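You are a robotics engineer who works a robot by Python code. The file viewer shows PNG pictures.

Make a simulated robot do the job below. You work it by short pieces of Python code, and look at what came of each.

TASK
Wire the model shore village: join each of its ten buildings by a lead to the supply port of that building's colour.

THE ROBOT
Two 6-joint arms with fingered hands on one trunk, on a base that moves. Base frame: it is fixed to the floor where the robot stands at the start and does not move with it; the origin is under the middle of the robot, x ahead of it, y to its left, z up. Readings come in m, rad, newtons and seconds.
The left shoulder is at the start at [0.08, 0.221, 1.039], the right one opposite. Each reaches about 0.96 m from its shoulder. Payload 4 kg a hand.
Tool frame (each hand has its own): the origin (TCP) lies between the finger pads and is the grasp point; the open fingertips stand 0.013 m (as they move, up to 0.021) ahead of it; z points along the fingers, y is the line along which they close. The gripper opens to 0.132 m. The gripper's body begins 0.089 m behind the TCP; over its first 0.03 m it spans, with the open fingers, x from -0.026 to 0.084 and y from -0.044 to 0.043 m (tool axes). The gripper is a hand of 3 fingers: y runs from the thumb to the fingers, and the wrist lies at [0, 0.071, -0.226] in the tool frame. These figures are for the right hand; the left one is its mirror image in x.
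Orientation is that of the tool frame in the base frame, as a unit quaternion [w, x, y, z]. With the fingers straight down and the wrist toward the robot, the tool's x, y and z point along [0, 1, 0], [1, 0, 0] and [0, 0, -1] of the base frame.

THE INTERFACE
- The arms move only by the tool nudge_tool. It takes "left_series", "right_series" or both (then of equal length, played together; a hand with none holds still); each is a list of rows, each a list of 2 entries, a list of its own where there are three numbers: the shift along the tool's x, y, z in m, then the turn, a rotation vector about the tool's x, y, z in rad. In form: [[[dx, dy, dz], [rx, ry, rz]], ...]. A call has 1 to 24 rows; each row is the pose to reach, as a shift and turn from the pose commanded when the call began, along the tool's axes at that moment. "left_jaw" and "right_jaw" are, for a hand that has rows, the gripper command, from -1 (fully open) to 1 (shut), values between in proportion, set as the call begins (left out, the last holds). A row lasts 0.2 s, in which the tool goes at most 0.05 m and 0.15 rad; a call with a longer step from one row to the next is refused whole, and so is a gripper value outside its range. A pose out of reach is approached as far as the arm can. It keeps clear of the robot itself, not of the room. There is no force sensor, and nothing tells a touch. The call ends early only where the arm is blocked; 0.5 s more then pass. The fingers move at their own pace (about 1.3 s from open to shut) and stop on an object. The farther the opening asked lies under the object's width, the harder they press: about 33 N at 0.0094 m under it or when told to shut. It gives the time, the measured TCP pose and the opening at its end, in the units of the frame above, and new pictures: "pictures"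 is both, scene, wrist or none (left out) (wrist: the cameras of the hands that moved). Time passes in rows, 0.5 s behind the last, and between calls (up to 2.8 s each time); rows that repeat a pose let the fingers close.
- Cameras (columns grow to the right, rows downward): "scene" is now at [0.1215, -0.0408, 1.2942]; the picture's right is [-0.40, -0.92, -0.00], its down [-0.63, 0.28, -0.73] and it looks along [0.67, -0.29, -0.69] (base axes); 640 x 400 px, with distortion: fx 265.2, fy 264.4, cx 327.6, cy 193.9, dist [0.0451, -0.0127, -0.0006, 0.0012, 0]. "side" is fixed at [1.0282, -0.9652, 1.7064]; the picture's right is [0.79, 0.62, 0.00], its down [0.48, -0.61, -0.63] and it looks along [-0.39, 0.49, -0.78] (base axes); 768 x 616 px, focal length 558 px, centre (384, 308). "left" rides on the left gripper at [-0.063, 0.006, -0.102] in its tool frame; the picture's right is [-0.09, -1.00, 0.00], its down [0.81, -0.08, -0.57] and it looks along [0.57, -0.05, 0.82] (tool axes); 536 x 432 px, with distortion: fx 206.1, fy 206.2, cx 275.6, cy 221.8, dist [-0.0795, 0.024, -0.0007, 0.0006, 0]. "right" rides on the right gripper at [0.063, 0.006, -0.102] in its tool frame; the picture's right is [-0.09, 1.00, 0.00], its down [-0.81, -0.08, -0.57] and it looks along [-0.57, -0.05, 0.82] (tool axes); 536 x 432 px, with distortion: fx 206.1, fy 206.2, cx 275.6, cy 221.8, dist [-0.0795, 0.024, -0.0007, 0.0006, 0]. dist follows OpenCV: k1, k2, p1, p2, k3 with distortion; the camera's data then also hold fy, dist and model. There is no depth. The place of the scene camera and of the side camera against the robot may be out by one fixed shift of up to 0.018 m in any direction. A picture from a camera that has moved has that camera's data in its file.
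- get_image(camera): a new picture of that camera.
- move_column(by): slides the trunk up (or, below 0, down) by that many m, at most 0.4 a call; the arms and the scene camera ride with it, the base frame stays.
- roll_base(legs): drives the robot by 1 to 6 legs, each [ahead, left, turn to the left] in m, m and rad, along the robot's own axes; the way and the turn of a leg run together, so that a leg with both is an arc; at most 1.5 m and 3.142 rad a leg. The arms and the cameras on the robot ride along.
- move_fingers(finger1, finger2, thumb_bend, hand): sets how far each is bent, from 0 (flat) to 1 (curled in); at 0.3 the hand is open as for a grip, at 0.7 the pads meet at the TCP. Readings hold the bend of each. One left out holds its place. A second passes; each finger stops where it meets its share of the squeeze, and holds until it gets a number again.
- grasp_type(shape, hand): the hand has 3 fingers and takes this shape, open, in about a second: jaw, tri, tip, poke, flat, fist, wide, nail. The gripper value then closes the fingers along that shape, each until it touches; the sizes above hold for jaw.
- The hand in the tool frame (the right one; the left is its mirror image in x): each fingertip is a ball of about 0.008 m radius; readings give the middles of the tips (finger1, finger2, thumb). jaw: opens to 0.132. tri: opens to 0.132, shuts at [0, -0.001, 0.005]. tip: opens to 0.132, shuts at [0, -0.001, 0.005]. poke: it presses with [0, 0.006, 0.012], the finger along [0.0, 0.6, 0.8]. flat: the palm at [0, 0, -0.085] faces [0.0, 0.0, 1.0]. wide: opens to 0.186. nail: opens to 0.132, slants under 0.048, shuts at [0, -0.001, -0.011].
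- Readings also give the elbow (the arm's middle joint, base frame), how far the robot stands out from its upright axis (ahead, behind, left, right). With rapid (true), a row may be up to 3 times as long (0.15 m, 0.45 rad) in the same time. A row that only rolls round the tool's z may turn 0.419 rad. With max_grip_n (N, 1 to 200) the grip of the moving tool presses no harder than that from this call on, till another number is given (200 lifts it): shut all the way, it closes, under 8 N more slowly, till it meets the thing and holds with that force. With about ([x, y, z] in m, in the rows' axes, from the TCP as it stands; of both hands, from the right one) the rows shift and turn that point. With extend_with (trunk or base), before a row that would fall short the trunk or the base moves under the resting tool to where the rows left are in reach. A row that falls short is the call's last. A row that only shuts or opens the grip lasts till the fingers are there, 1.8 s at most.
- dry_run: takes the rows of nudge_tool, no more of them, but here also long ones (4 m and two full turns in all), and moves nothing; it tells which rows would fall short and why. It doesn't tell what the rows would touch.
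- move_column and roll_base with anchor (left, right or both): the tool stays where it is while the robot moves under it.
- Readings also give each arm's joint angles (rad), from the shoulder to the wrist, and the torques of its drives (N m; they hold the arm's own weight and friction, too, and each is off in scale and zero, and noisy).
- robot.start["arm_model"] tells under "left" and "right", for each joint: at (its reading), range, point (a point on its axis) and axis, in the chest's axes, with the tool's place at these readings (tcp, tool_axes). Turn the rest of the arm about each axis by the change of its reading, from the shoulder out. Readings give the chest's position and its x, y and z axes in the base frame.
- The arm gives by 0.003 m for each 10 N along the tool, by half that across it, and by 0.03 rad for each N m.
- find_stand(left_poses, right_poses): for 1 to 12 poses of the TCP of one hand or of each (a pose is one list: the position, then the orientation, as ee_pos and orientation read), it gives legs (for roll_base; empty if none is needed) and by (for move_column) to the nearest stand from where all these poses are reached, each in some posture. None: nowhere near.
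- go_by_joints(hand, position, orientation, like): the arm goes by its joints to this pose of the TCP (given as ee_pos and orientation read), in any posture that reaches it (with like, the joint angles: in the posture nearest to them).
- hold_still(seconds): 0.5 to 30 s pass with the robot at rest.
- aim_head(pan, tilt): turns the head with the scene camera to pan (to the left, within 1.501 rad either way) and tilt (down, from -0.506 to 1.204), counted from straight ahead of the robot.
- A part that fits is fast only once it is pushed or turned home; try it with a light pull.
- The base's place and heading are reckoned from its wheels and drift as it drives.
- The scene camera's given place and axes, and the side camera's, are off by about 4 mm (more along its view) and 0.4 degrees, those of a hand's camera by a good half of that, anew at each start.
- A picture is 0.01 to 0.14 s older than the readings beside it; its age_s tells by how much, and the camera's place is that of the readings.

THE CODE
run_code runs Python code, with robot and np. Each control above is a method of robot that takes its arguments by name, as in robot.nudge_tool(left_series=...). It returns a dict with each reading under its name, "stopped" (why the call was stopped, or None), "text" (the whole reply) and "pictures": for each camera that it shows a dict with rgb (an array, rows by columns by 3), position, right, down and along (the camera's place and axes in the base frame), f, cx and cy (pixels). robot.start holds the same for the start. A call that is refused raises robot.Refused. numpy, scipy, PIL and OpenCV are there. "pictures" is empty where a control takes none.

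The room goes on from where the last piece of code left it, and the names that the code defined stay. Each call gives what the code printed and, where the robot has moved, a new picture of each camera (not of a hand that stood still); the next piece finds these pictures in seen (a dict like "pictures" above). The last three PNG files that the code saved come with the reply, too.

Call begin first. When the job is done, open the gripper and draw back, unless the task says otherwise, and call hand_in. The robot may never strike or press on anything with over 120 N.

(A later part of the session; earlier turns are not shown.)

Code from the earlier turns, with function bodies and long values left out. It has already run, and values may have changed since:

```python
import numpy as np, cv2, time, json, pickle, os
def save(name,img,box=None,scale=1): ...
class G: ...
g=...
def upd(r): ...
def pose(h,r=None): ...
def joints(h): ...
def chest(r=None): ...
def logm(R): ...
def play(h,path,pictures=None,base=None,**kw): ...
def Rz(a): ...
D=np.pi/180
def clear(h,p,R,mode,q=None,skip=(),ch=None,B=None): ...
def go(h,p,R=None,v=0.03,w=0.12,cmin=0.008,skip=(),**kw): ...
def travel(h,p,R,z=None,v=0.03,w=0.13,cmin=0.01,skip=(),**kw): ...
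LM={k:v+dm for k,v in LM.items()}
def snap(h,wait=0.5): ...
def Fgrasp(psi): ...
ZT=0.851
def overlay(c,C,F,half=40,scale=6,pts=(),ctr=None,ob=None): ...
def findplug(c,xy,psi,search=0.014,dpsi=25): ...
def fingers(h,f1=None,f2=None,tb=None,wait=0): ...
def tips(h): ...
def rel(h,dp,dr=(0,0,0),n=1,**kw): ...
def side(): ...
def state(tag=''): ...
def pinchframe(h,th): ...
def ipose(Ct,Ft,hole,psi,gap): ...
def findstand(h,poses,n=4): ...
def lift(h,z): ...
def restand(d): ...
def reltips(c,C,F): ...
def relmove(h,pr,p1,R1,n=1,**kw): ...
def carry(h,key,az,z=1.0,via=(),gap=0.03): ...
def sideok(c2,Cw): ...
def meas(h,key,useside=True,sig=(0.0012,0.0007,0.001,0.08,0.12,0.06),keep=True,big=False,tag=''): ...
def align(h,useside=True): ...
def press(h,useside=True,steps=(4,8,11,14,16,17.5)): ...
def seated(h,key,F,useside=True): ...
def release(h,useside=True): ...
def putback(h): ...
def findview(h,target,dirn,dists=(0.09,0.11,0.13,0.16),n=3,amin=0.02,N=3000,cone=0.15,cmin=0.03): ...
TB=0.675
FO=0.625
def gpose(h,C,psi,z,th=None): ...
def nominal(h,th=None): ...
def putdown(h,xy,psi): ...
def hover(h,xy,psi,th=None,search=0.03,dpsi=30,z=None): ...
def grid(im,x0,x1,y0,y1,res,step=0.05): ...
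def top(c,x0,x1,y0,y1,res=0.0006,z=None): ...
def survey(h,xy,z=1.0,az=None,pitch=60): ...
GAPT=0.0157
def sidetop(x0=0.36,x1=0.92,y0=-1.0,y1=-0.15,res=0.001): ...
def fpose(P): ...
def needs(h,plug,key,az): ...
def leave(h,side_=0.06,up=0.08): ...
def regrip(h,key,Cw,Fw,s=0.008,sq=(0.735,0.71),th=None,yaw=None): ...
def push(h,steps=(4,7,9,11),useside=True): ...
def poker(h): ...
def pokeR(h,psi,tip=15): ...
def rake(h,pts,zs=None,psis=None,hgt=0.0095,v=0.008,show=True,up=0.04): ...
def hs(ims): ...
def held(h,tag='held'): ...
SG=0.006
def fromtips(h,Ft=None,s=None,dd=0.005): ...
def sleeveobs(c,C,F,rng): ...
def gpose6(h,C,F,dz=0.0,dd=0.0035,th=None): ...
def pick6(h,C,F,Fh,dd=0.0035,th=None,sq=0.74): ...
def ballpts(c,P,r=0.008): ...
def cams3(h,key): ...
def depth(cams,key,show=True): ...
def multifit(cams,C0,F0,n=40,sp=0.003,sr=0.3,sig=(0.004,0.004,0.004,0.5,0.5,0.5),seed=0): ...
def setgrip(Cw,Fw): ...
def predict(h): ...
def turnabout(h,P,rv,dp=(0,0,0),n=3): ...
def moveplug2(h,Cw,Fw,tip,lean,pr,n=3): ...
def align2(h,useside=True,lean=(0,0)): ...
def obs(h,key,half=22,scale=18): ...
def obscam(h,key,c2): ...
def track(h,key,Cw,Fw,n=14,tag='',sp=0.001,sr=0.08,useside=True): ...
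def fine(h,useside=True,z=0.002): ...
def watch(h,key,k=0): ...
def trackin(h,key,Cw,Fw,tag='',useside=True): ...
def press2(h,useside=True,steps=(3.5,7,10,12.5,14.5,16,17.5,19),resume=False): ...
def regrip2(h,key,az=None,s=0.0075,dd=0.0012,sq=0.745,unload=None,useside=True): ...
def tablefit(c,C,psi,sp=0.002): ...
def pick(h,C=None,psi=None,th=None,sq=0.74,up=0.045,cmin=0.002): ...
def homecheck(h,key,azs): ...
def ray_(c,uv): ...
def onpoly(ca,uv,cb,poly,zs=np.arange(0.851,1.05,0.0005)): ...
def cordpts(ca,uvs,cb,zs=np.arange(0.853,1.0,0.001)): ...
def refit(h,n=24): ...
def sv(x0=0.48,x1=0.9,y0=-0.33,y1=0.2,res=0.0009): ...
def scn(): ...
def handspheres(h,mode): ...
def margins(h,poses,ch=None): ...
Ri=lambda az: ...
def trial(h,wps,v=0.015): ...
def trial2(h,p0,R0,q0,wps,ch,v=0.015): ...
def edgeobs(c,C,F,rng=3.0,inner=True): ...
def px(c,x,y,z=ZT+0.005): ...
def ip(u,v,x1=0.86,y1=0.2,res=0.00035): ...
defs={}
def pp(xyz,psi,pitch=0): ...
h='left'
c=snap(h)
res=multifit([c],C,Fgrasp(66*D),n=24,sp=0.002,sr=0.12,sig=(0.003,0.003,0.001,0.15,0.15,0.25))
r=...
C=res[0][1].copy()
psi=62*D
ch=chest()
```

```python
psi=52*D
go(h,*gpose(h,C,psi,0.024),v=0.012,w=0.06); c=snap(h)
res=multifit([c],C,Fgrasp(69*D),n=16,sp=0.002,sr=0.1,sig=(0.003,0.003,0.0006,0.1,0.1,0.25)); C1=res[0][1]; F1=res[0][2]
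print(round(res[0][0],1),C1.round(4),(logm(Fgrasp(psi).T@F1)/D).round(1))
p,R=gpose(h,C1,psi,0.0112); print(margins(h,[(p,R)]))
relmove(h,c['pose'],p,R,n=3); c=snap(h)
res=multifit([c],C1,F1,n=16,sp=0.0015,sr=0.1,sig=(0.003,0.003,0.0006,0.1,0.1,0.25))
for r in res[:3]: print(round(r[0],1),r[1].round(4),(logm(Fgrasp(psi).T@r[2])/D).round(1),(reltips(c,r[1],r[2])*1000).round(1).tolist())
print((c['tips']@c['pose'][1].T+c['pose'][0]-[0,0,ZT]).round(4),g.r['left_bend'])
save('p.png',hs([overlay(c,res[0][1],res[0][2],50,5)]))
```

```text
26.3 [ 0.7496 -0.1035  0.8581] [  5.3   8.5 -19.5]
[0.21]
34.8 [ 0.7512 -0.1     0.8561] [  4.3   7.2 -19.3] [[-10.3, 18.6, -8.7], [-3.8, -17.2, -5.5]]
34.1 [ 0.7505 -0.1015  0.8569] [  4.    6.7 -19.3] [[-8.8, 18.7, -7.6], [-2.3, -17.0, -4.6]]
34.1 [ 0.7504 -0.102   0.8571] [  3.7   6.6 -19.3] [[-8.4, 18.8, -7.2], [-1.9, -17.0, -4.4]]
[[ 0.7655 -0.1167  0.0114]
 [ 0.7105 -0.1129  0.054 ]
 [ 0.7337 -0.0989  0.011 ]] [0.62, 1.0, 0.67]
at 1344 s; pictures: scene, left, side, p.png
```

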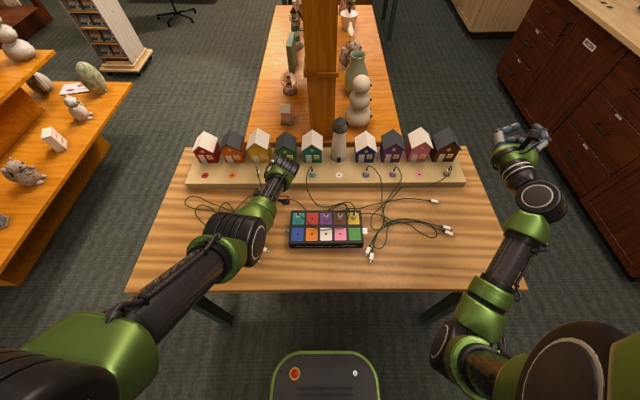

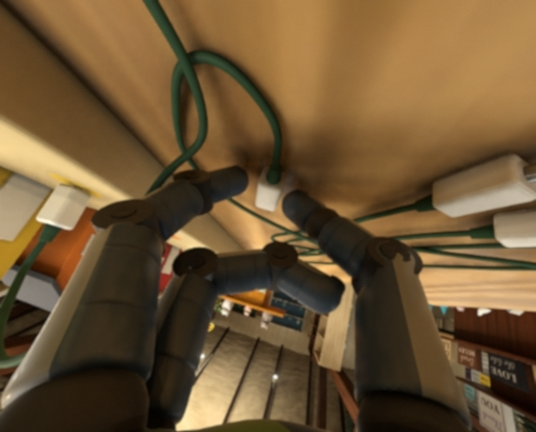

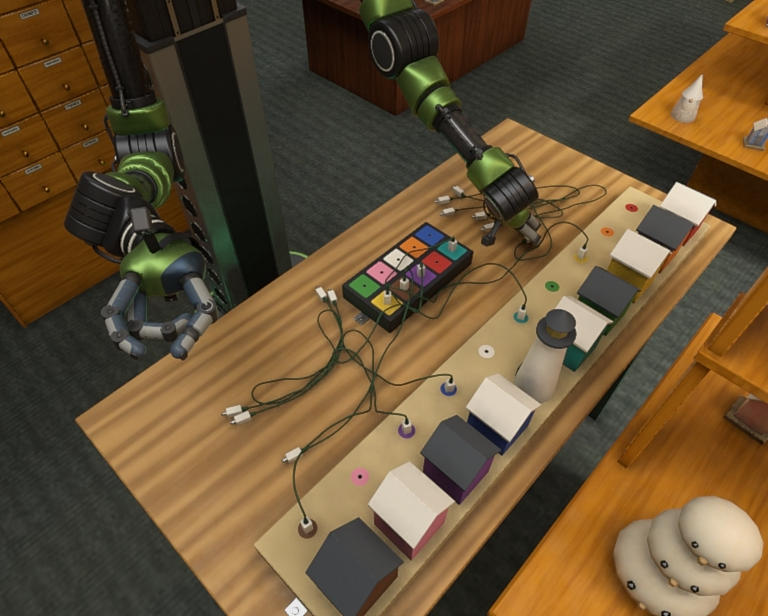

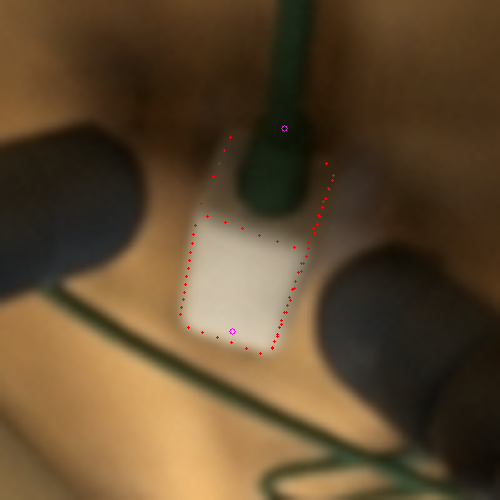

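```python
F1=res[1][2]; rel(h,0.002*F1[:,0]*[1,1,0]+0.001*F1[:,1]*[1,1,0]+[0,0,-0.0006],n=2)
fingers(h,0.74,None,None,wait=0.5); print(g.r[h+'_bend']); rel(h,[0,0,0.018],n=3); g.h=h
tp=tips(h); print('gap %.1f'%(1000*np.linalg.norm(tp[0]-tp[2]))); save('p.png',refit(h))
```

```text
[0.72, 1.0, 0.66]
gap 25.5
refit [13.5, 13.3, 13.1, 12.9, 12.8] [-2.2 -0.8 -1.1] [-1.7  7.6 -1.7] tips [[-3.7, 13.5, -4.0], [-2.9, -12.0, -4.7]]
at 1348 s; pictures: scene, left, side, p.png
```

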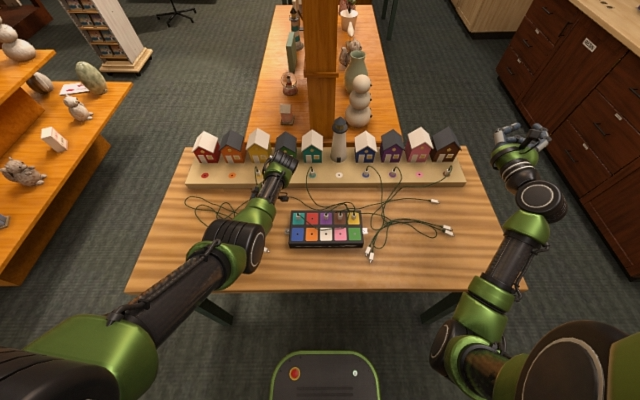

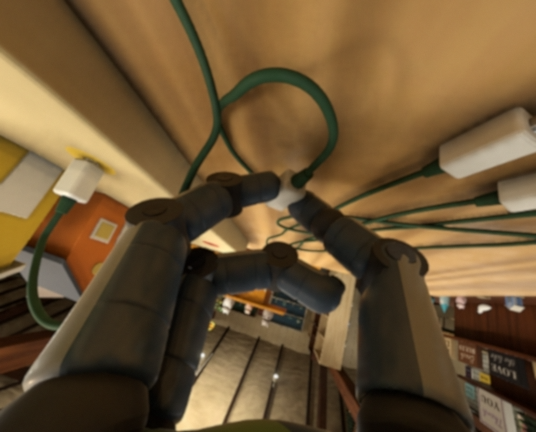

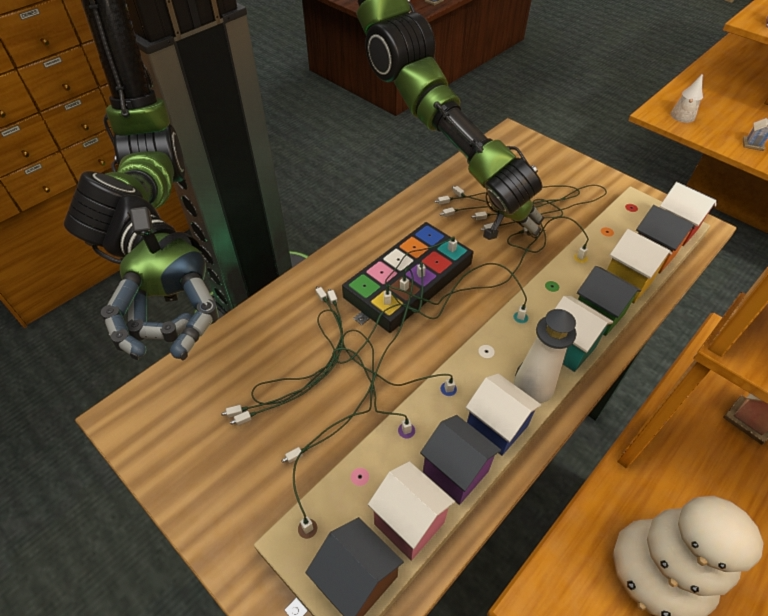

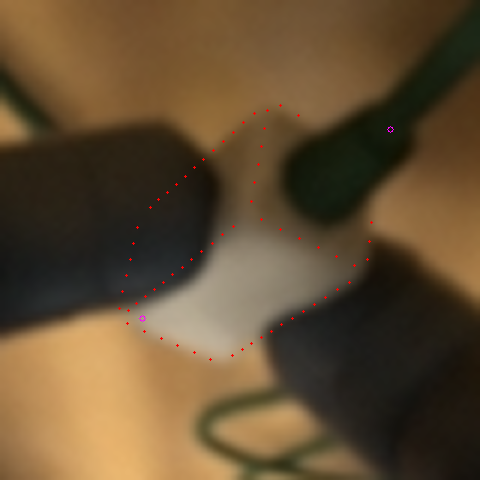

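```python
fingers(h,0.765,None,0.66,wait=0.5); tp=tips(h); print('gap %.1f'%(1000*np.linalg.norm(tp[0]-tp[2])),g.r[h+'_bend']); im=refit(h); save('p.png',im)
Cw,Fw=predict(h); print(Cw,Fw[:,0])
p,R=pose(h)
wps=[(p+[0,0.05,0.006],Rz(-12*D)@R),(p+[0.0,0.11,0.02],Rz(-35*D)@R),(p+[0.01,0.15,0.06],Rz(-50*D)@R)]
path,k=trial(h,wps,v=0.012); print(k)
if k['m']>0.04 and k['c'][0]>0.004: play(h,path)
homecheck(h,'Hred',(0,15,30)); save('v2.png',side()['rgb'],box=(420,120,640,320),scale=4)
```

```text
gap 25.0 [0.74, 1.0, 0.66]
refit [13.3, 13.2, 13.1, 13.1, 13.0] [-2.1 -0.5 -0.6] [-4.   5.3 -0.2] tips [[-3.6, 12.9, -3.9], [-3.4, -11.2, -5.6]]
[ 0.7408 -0.1016  0.8743] [0.7158 0.6894 0.1109]
{'m': 0.113, 'c': (0.0198, 'table', 14), 'a': 0.326, 'q': array([ 0.1964,  0.2688,  0.    ,  1.4995, -0.6697, -1.4563, -0.9529])}
0 [] (-0.0024285190925157213, 'base', 11) (0.029194504975065715, 'table', 11)
15 [] (0.0014497722668424286, 'base', 11) (0.02813387864555153, 'houses', 14)
30 [0.49] (0.0024257281103353227, 'base', 3) (0.02486617392455255, 'houses', 14)
at 1355 s; pictures: scene, left, side, p.png, v2.png
```

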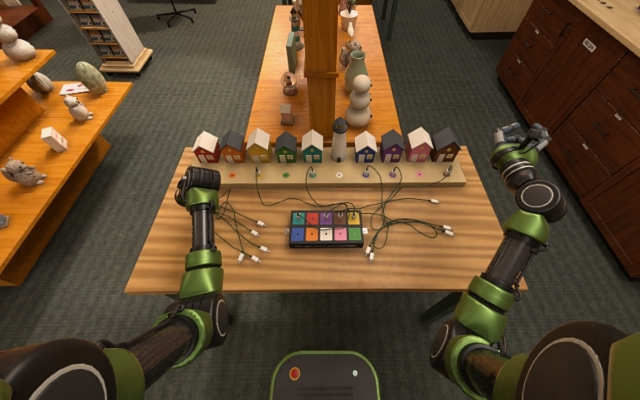

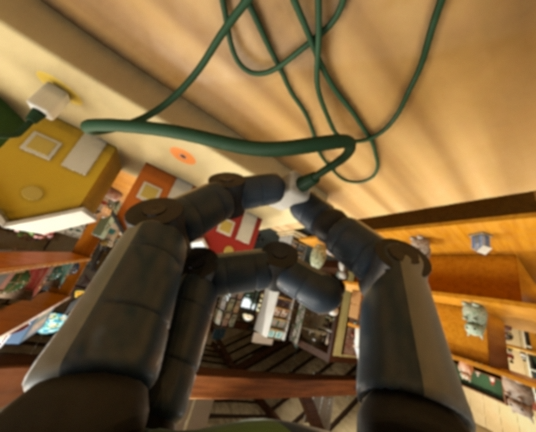

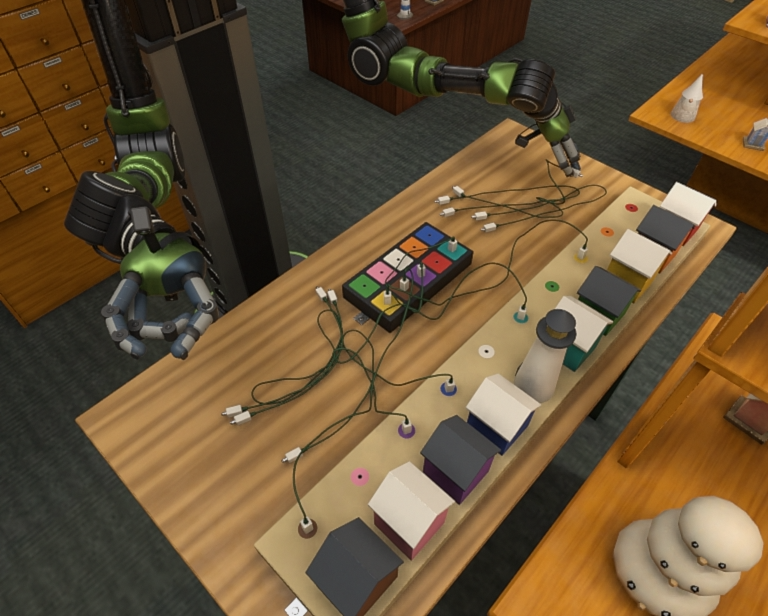

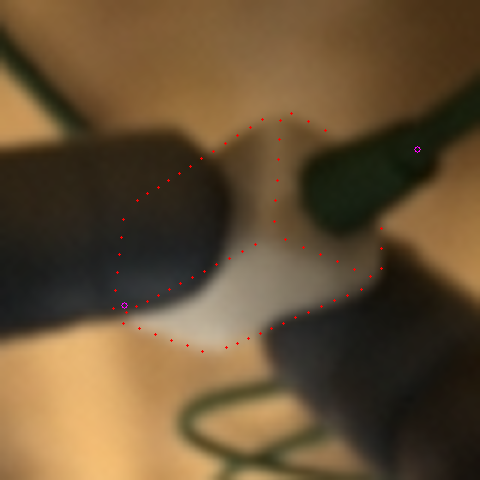

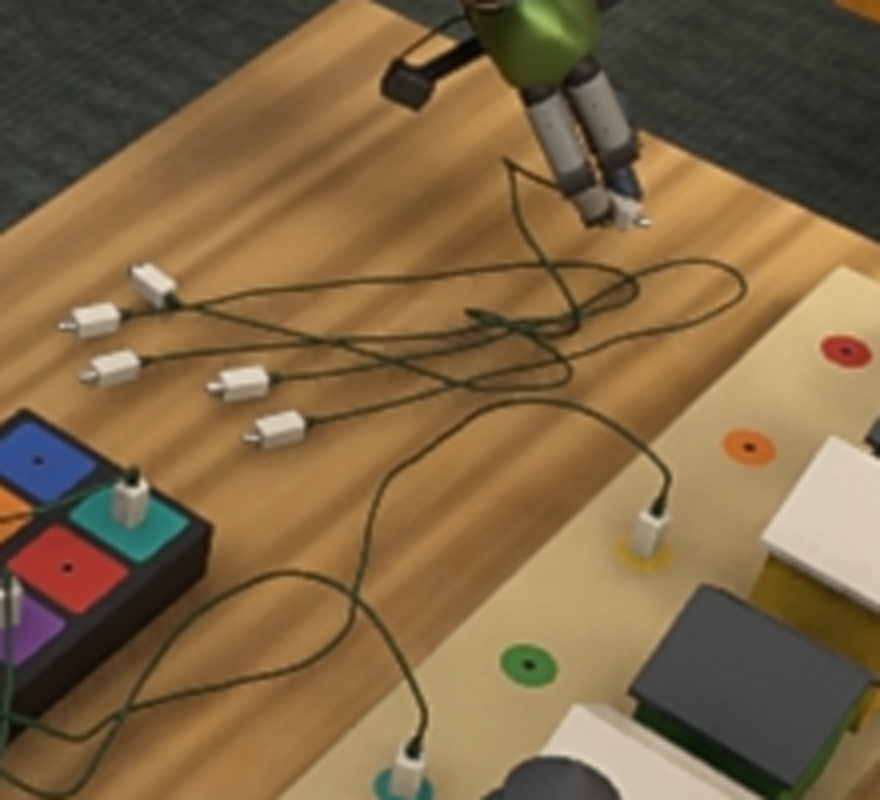

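```python
upd(robot.move_column(by=-0.08,anchor='left')); print(chest()[0])
xy=(0.685,0.135); ps=-25*D
print(margins(h,[gpose(h,xy,ps,0.011),gpose(h,xy,ps,0.08)]))
Fw=Fgrasp(ps); R=Fw@g.Ft.T; p=np.array([xy[0],xy[1],ZT+0.008])-R@g.Ct; print(clear(h,p,R,'pinch'))
putdown(h,xy,ps)
hover(h,xy,ps,search=0.015,dpsi=35); save('p.png',g.im)
```

```text
[ 0.0668 -0.289   1.381 ]
[0.87, 0.71]
(0.0033603173062448713, 'table', 0)
plug [0.6854 0.1213 0.8571] -20.9 rms 0.63 score 153
plug [0.6839 0.1211 0.857 ] -21.0 rms 0.93 score 135
at 1366 s; pictures: scene, right, left, side, p.png
```

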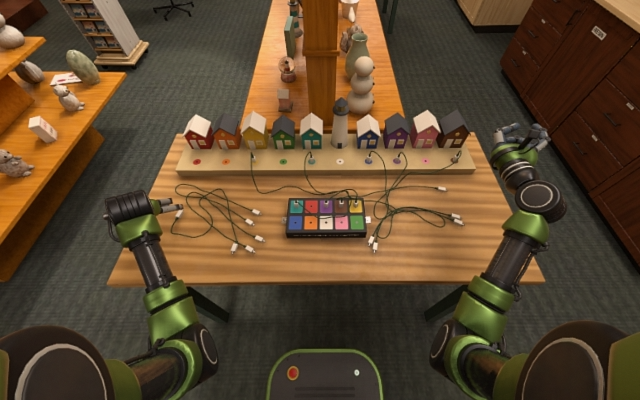

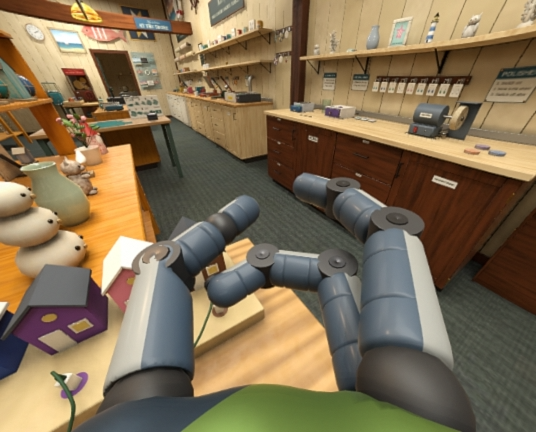

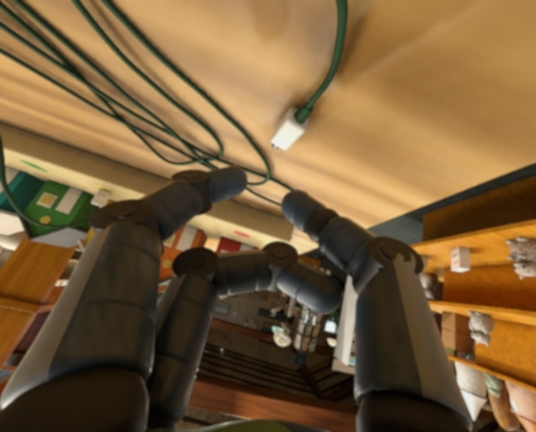

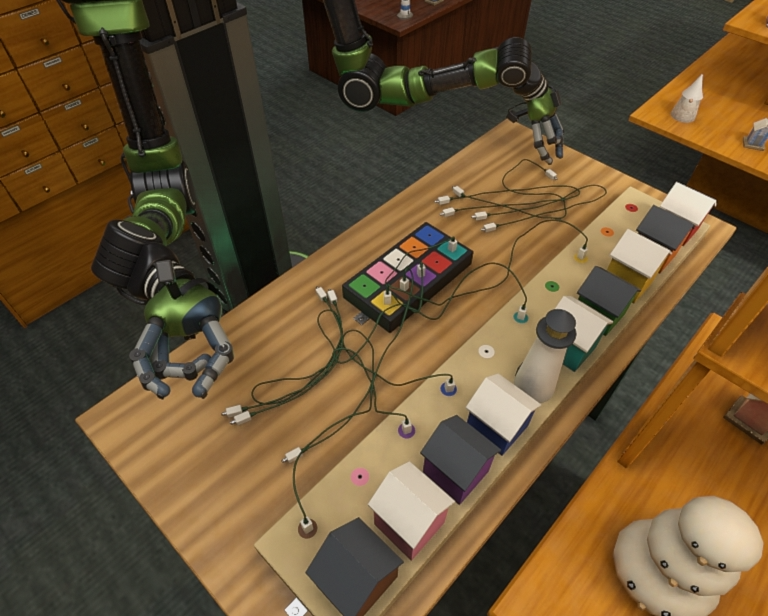

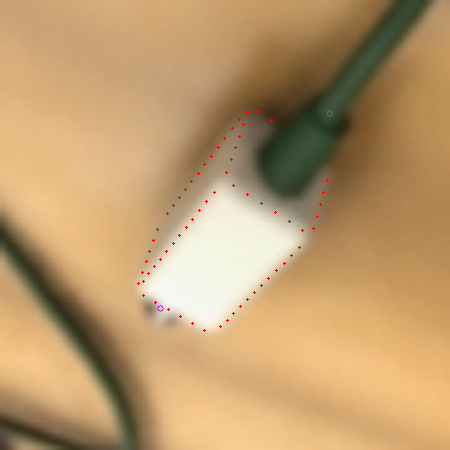

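```python
pick(h); homecheck(h,'Hred',(0,15,30))
```

```text
tips [[-1.5, 21.1, -6.3], [-8.6, -15.9, -6.4]] sc 33 err -2.6 -0.2 2.0 [0.62, 1.0, 0.67]
tips [[-0.0, 20.9, -5.0], [-7.5, -16.0, -5.2]] sc 33 err -1.5 -0.3 0.8 [0.62, 1.0, 0.67]
tips [[1.7, 19.2, -5.5], [-6.3, -14.9, -5.1]] sc 29 err -0.3 0.8 0.7 [0.62, 1.0, 0.69]
bend [0.76, 1.0, 0.6]
refit [3.1, 2.3, 1.8, 1.8, 1.8] [-1.7 -0.2 -0.3] [-4.1  9.7 -6.1] tips [[-4.6, 9.9, -4.8], [-2.4, -9.6, -6.0]]
gap 19.7 [[-0.0122, 0.0008, 0.0002], [-0.0001, -0.0144, 0.0033]]
0 [0.58] (-0.0008002960919782625, 'base', 11) (0.028246325090633528, 'table', 11)
15 [0.91] (0.0012275547359034255, 'base', 11) (0.028246325090633528, 'table', 11)
30 [1.04] (7.230988818014011e-06, 'base', 11) (0.026164259122123494, 'houses', 14)
at 1375 s; pictures: scene, left, side, p.png
```

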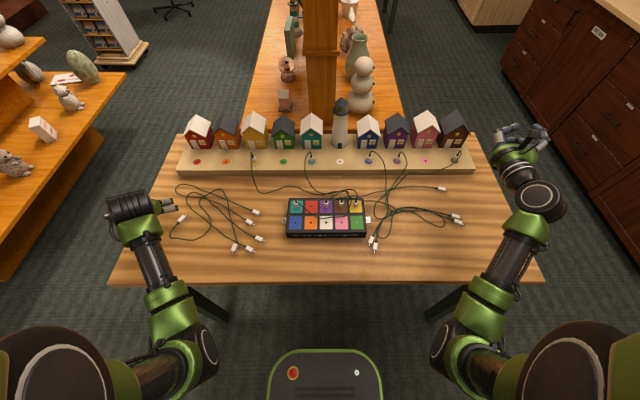

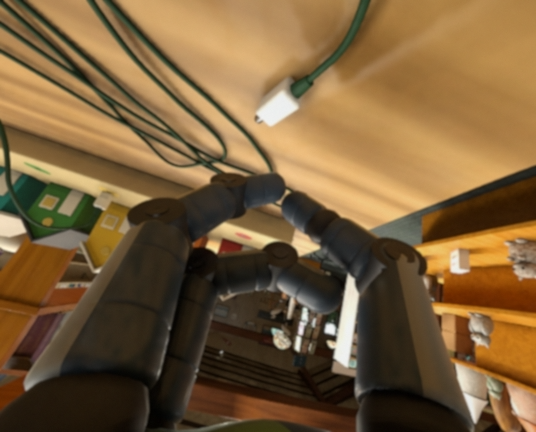

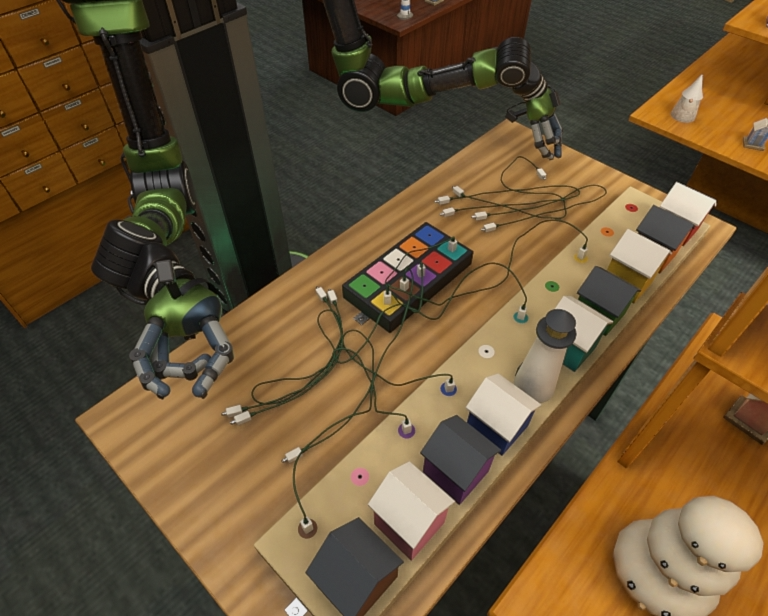

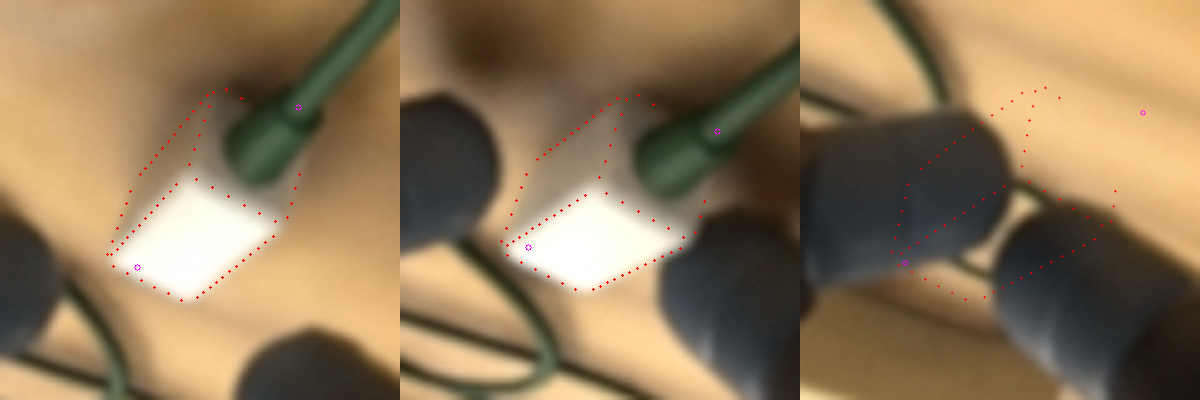

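```python
src='''
def pick(h,C=None,psi=None,th=None,sq=0.74,up=0.045,cmin=0.002,z=0.0106,zmin=0.0098):
    C=g.pk['C'] if C is None else C; psi=g.pk['psi'] if psi is None else psi; th=th or g.pk['th']; sb=1 if h=='right' else -1
    go(h,*gpose(h,C,psi,0.027,th),v=0.015,cmin=cmin); c=snap(h); b0=g.r[h+'_bend']
    C1,psi1,F,info=findplug(c,C,psi,0.004,6); psi=psi+0.5*((psi1-psi+np.pi)%(2*np.pi)-np.pi); C=0.3*C+0.7*C1; ims=[overlay(c,C1,F,40,5)]
    p,R=gpose(h,C,psi,z,th); cl=clear(h,p,R,'pinch',skip=('table',))
    if cl[0]<cmin: raise RuntimeError('grasp too close: %s'%(cl,))
    if margins(h,[(p,R)])[0]<0.03: raise RuntimeError('out of reach')
    relmove(h,c['pose'],p,R,n=3)
    for it in range(4):
        c=snap(h); C1,F1,sc=tablefit(c,C,psi,0.002 if h=='right' else 0.0007); t=reltips(c,C1,F1); hz=(c['pose'][1]@c['tips'][2]+c['pose'][0])[2]-ZT; b=g.r[h+'_bend']
        ea=t[1,0]+SG; eb=t[1,1]-sb*GAPT; ez=min(-t[1,2]-0.0044,hz-zmin); touch=abs(b[2]-b0[2])>0.012 or abs(b[0]-b0[0])>0.012
        print('tips',(t*1000).round(1).tolist(),'sc %.0f'%sc,'hz %.1f'%(hz*1000),'err',round(ea*1000,1),round(eb*1000,1),round(ez*1000,1),b)
        if touch: rel(h,[0,0,0.0012]); fingers(h,FO,None,TB); zmin=hz+0.001; continue
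        if abs(ea)<0.002 and abs(eb)<0.0015 and ez<0.0007: break
        if it<3: rel(h,-0.7*ea*F1[:,0]*[1,1,0]-0.7*eb*F1[:,1]*[1,1,0]-np.array([0,0,max(0,min(ez,0.001))]),n=2)
    ims.append(overlay(c,C1,F1,40,5))
    if ez>0.0025: save('p.png',hs(ims)); raise RuntimeError('tips stay too high')
    fingers(h,sq,None,None,wait=0.5); print('bend',g.r[h+'_bend']); rel(h,[0,0,up],n=5); g.h=h
    ims.append(cv2.resize(refit(h),(400,400))); tp=tips(h); g.gap=1000*np.linalg.norm(tp[0]-tp[2]); print('gap %.1f'%g.gap); save('p.png',hs(ims))
'''
open('/workdir/lib31.py','w').write(src); exec(src)
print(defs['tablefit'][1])
hover(h,(0.672,0.115),-35*D,search=0.02,dpsi=35); pick(h); homecheck(h,'Hred',(0,15,30))
```

```text
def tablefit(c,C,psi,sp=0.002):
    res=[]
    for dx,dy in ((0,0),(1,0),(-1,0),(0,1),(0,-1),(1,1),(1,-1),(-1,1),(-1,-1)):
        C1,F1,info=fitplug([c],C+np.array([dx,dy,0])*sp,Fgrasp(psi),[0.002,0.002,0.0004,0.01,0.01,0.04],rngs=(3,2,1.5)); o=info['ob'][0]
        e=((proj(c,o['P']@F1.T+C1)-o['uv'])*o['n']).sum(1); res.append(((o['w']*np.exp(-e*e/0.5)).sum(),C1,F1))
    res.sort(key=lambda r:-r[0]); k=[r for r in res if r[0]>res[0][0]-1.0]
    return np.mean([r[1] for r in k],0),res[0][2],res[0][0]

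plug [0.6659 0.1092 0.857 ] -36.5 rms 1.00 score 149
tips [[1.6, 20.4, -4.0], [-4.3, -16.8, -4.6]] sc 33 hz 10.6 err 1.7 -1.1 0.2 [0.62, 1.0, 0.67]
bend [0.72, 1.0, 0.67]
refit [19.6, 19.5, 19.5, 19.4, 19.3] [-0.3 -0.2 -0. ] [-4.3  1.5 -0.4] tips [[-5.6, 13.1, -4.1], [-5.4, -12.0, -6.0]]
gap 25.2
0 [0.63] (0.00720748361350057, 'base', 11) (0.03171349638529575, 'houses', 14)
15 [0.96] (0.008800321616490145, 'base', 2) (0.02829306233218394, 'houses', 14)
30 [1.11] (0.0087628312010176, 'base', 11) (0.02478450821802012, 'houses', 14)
at 1385 s; pictures: scene, left, side, p.png
```

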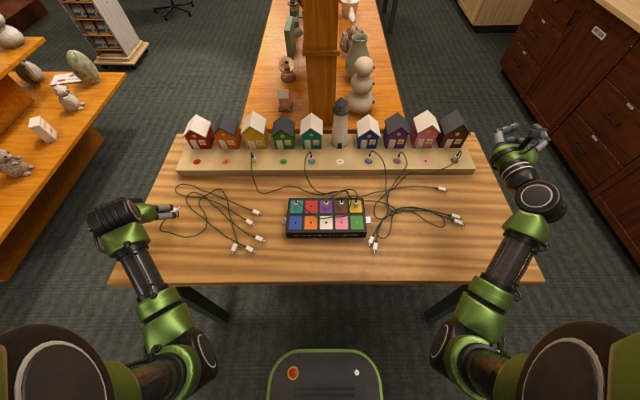

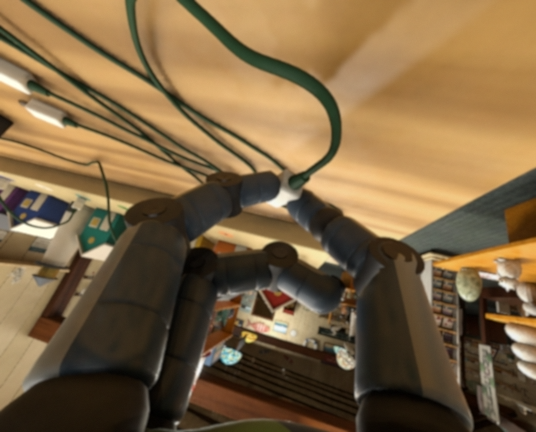

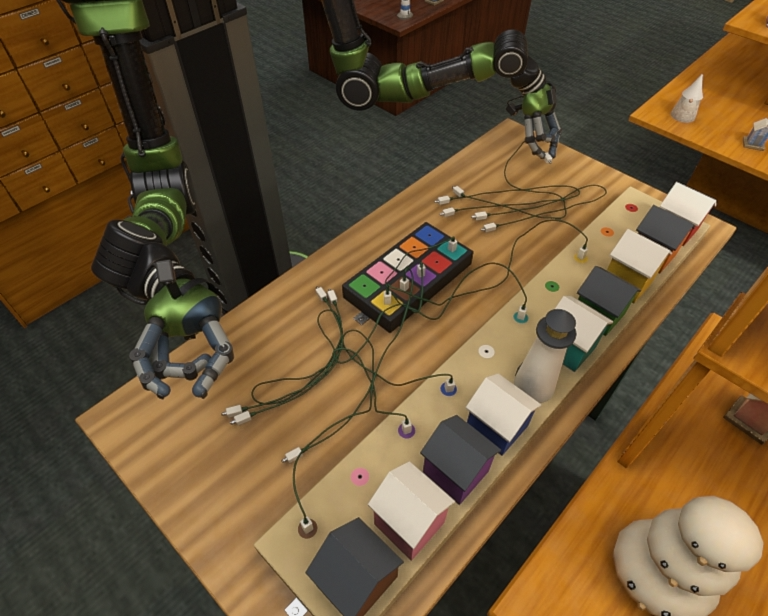

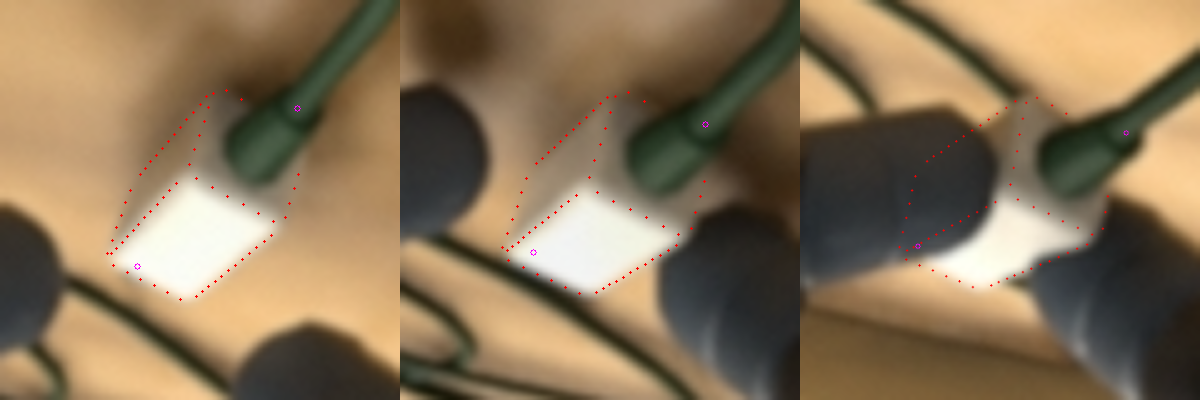

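```python
rel(h,[0,0,-0.035],n=4)
fingers(h,0.775,None,0.68,wait=0.6); tp=tips(h); print('gap %.1f'%(1000*np.linalg.norm(tp[0]-tp[2])),g.r[h+'_bend']); rel(h,[0,0,0.035],n=4); save('p.png',refit(h))
tp=tips(h); print('gap %.1f'%(1000*np.linalg.norm(tp[0]-tp[2])),g.r[h+'_bend']); homecheck(h,'Hred',(15,25))
```

```text
gap 23.9 [0.68, 1.0, 0.73]
refit [24.6, 24.3, 24.2, 24.1, 24.1] [ 0.3 -0.3 -0.1] [ 1.3  3.8 -2.4] tips [[-6.5, 11.8, -5.6], [-5.5, -12.1, -5.0]]
gap 23.9 [0.68, 1.0, 0.73]
15 [1.1] (0.008766664152850833, 'base', 11) (0.027350570684183326, 'houses', 14)
25 [1.13] (0.00785362973785423, 'base', 11) (0.02063142866341874, 'houses', 18)
at 1390 s; pictures: scene, side, p.png
```

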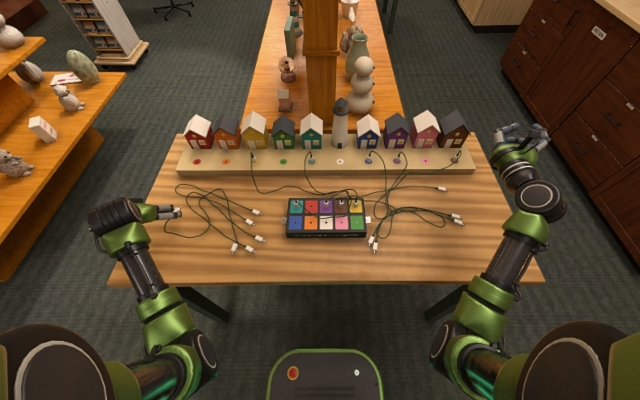

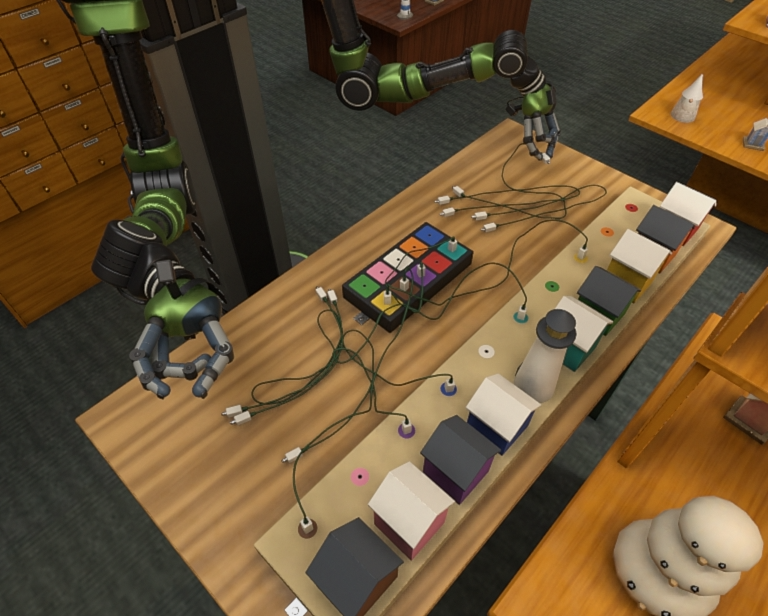

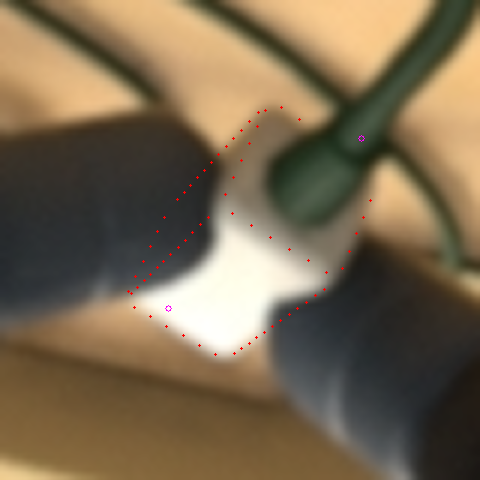

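```python
key='Hred'; az=20*D
p,R=ipose(g.Ct,g.Ft,LM[key]+[-0.075,0.0,0],30*D,0.075); travel(h,p,R,z=0.98,v=0.02)
i1=snap(h)['rgb']
go(h,*ipose(g.Ct,g.Ft,LM[key],az,0.03),v=0.015); g.key=key; g.az=az
watch(h,key)
save('v2.png',side()['rgb'],box=(480,100,700,300),scale=4)
```

```text
watch {'daz': 50, 'el': 32, 'dist': 0.25, 'fam': 'i', 't': 30, 'dy': -30, 'm': 0.53, 'a': 0.045, 'cl': (0.032339016911810826, 'base', 0)}
at 1411 s; pictures: scene, right, left, side, v2.png
```

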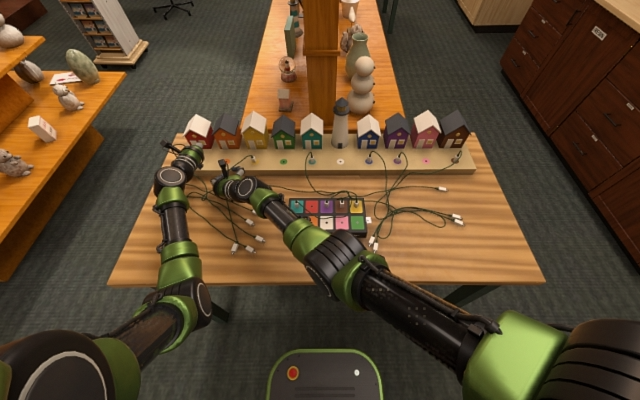

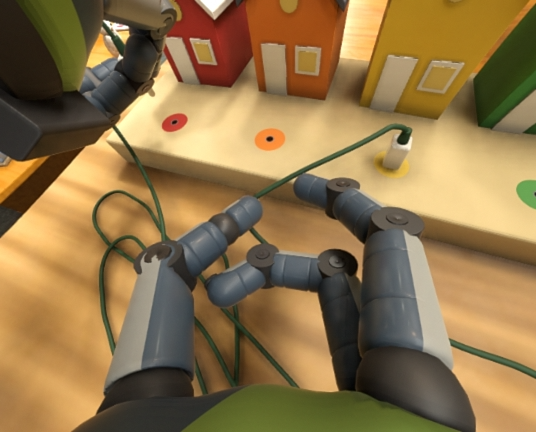

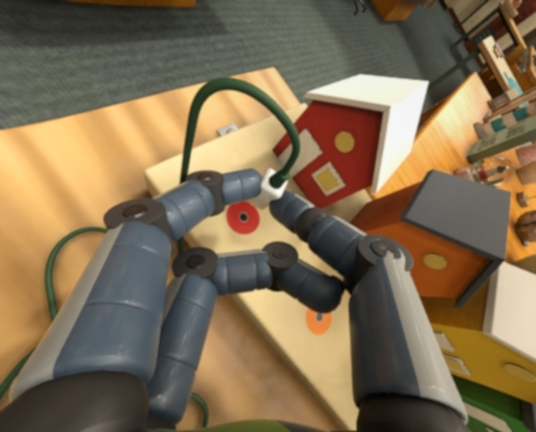

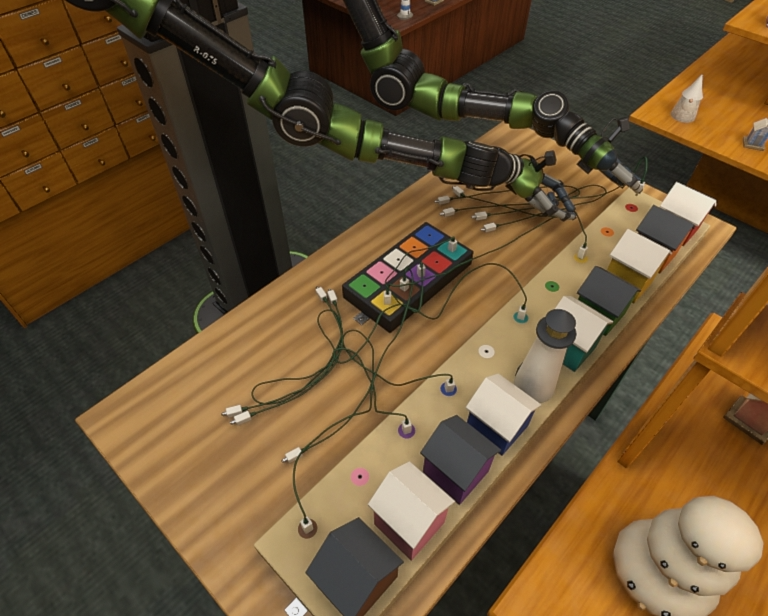

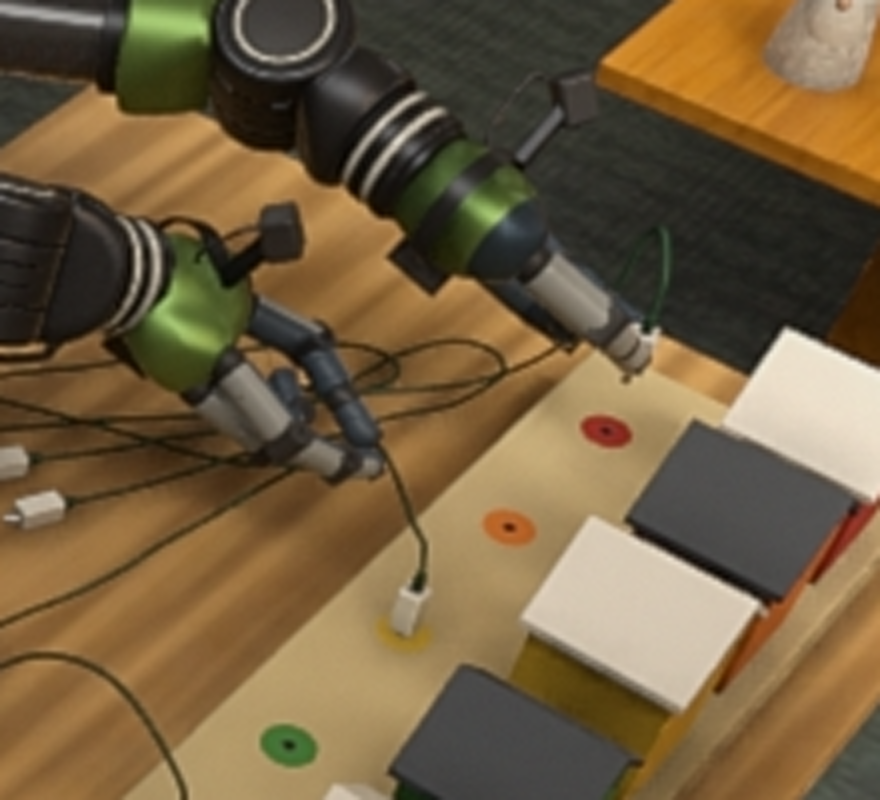

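```python
p,R=pose('right'); print(p,R[:,2])
d=-R[:,2]*[1,1,0]; d/=np.linalg.norm(d)
go('right',p+0.07*d,v=0.015); i1=snap('right')['rgb']
go('right',pose('right')[0]+[0,0,0.035],v=0.012)
save('r.png',hs([i1,snap('right')['rgb']])); save('v2.png',side()['rgb'],box=(420,100,700,330),scale=3)
```

```text
[ 0.7924 -0.0429  0.9136] [ 0.8353  0.2274 -0.5006]
at 1416 s; pictures: scene, right, side, r.png, v2.png
```

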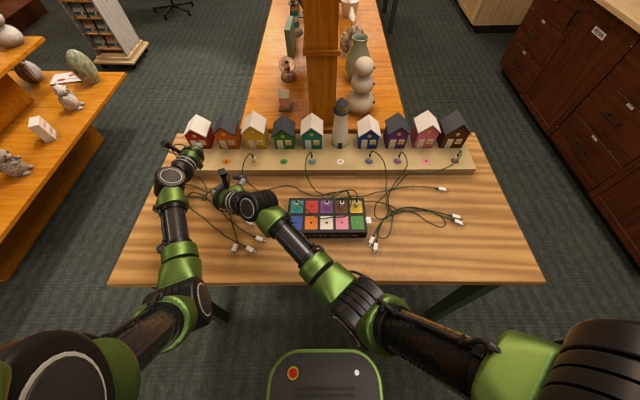

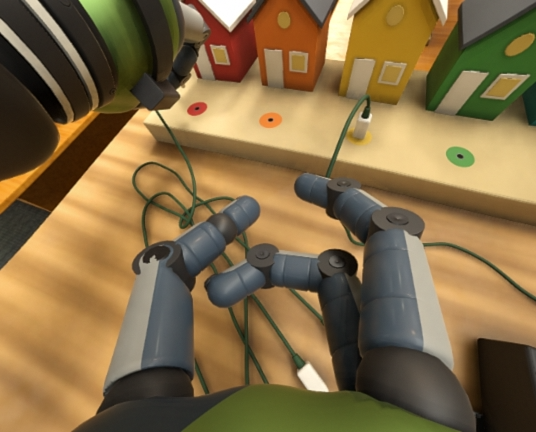

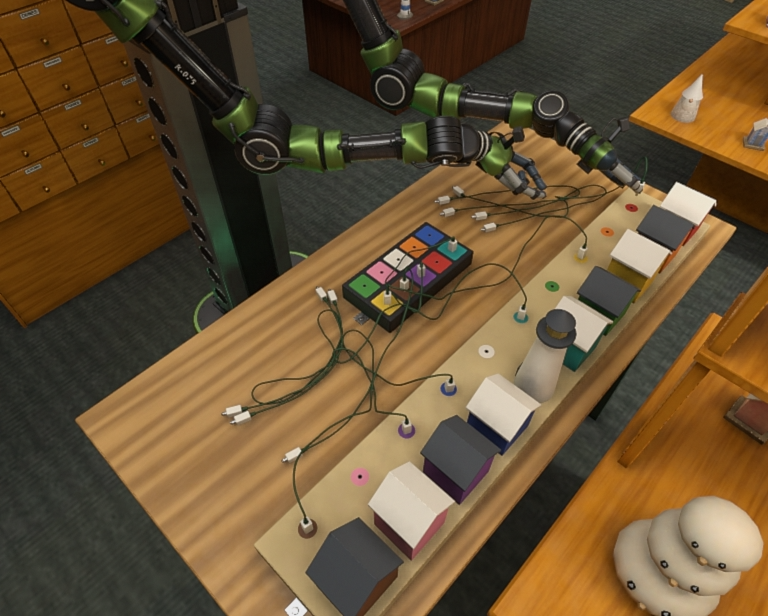

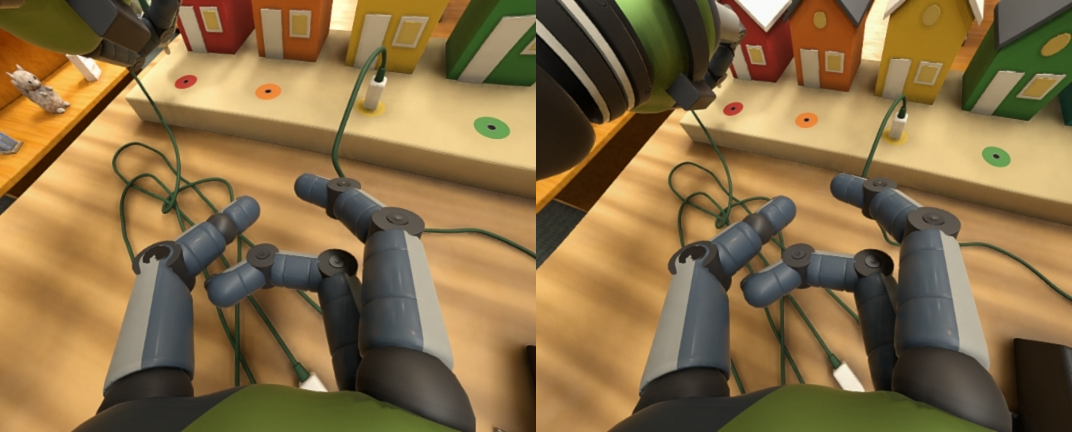

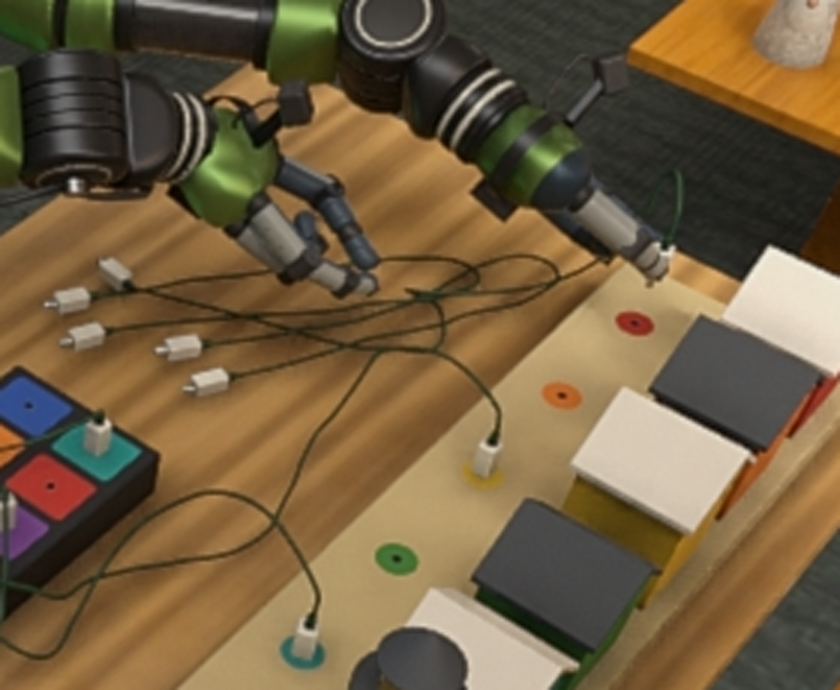

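```python
p,R=pose('right'); go('right',p+[0.05,0.0,0.012],v=0.012); upd(robot.hold_still(seconds=0.5))
h='left'; align2(h)
```

```text
reg 53 [-1.5  0.1 -0. ] own [-2.4  1.9 28.3] [-1.6 -2.7] rms 1.00 d [ 0.7  0.  -0.1] [ 4.  3. -2.] tq [19.2 10. ]
 sc 28 [29, 9, 0, 0] n10 tip [ 1.1 -1.2 11.7] lean [ 1.3 -0.7] tips [[-6.8, 11.3, -5.9], [-4.0, -12.2, -4.6]] hz 39.0 gap 23.7 tq [19.6  9.9]
 sc 30 [32, 11, 0, 0] n9 tip [ 0.3 -0.   4.4] lean [-0.7  1.6] tips [[-7.8, 11.3, -7.0], [-5.8, -12.3, -5.4]] hz 33.2 gap 23.7 tq [19.4  9.4]
 sc 30 [30, 10, 0, 0] n14 tip [-0.7  0.3  2.7] lean [-0.6  2. ] tips [[-7.5, 11.2, -6.7], [-5.6, -12.4, -5.2]] hz 31.2 gap 23.7 tq [18.8  9.7]
 sc 28 [31, 8, 0, 0] n13 tip [-0.5 -0.4  2.3] lean [-0.5  2. ] tips [[-7.2, 11.2, -6.4], [-5.3, -12.4, -5.0]] hz 30.4 gap 23.7 tq [18.4  9.6]
 sc 27 [31, 8, 0, 0] n14 tip [ 0.7 -0.3  2.3] lean [-0.5  2.1] tips [[-7.1, 11.2, -6.3], [-5.2, -12.4, -5.0]] hz 30.4 gap 23.7 tq [18.9  9.4]
clear at home (0.008002405997517809, 'base', 11)
at 1425 s; pictures: scene, right, left, side, m.png
```

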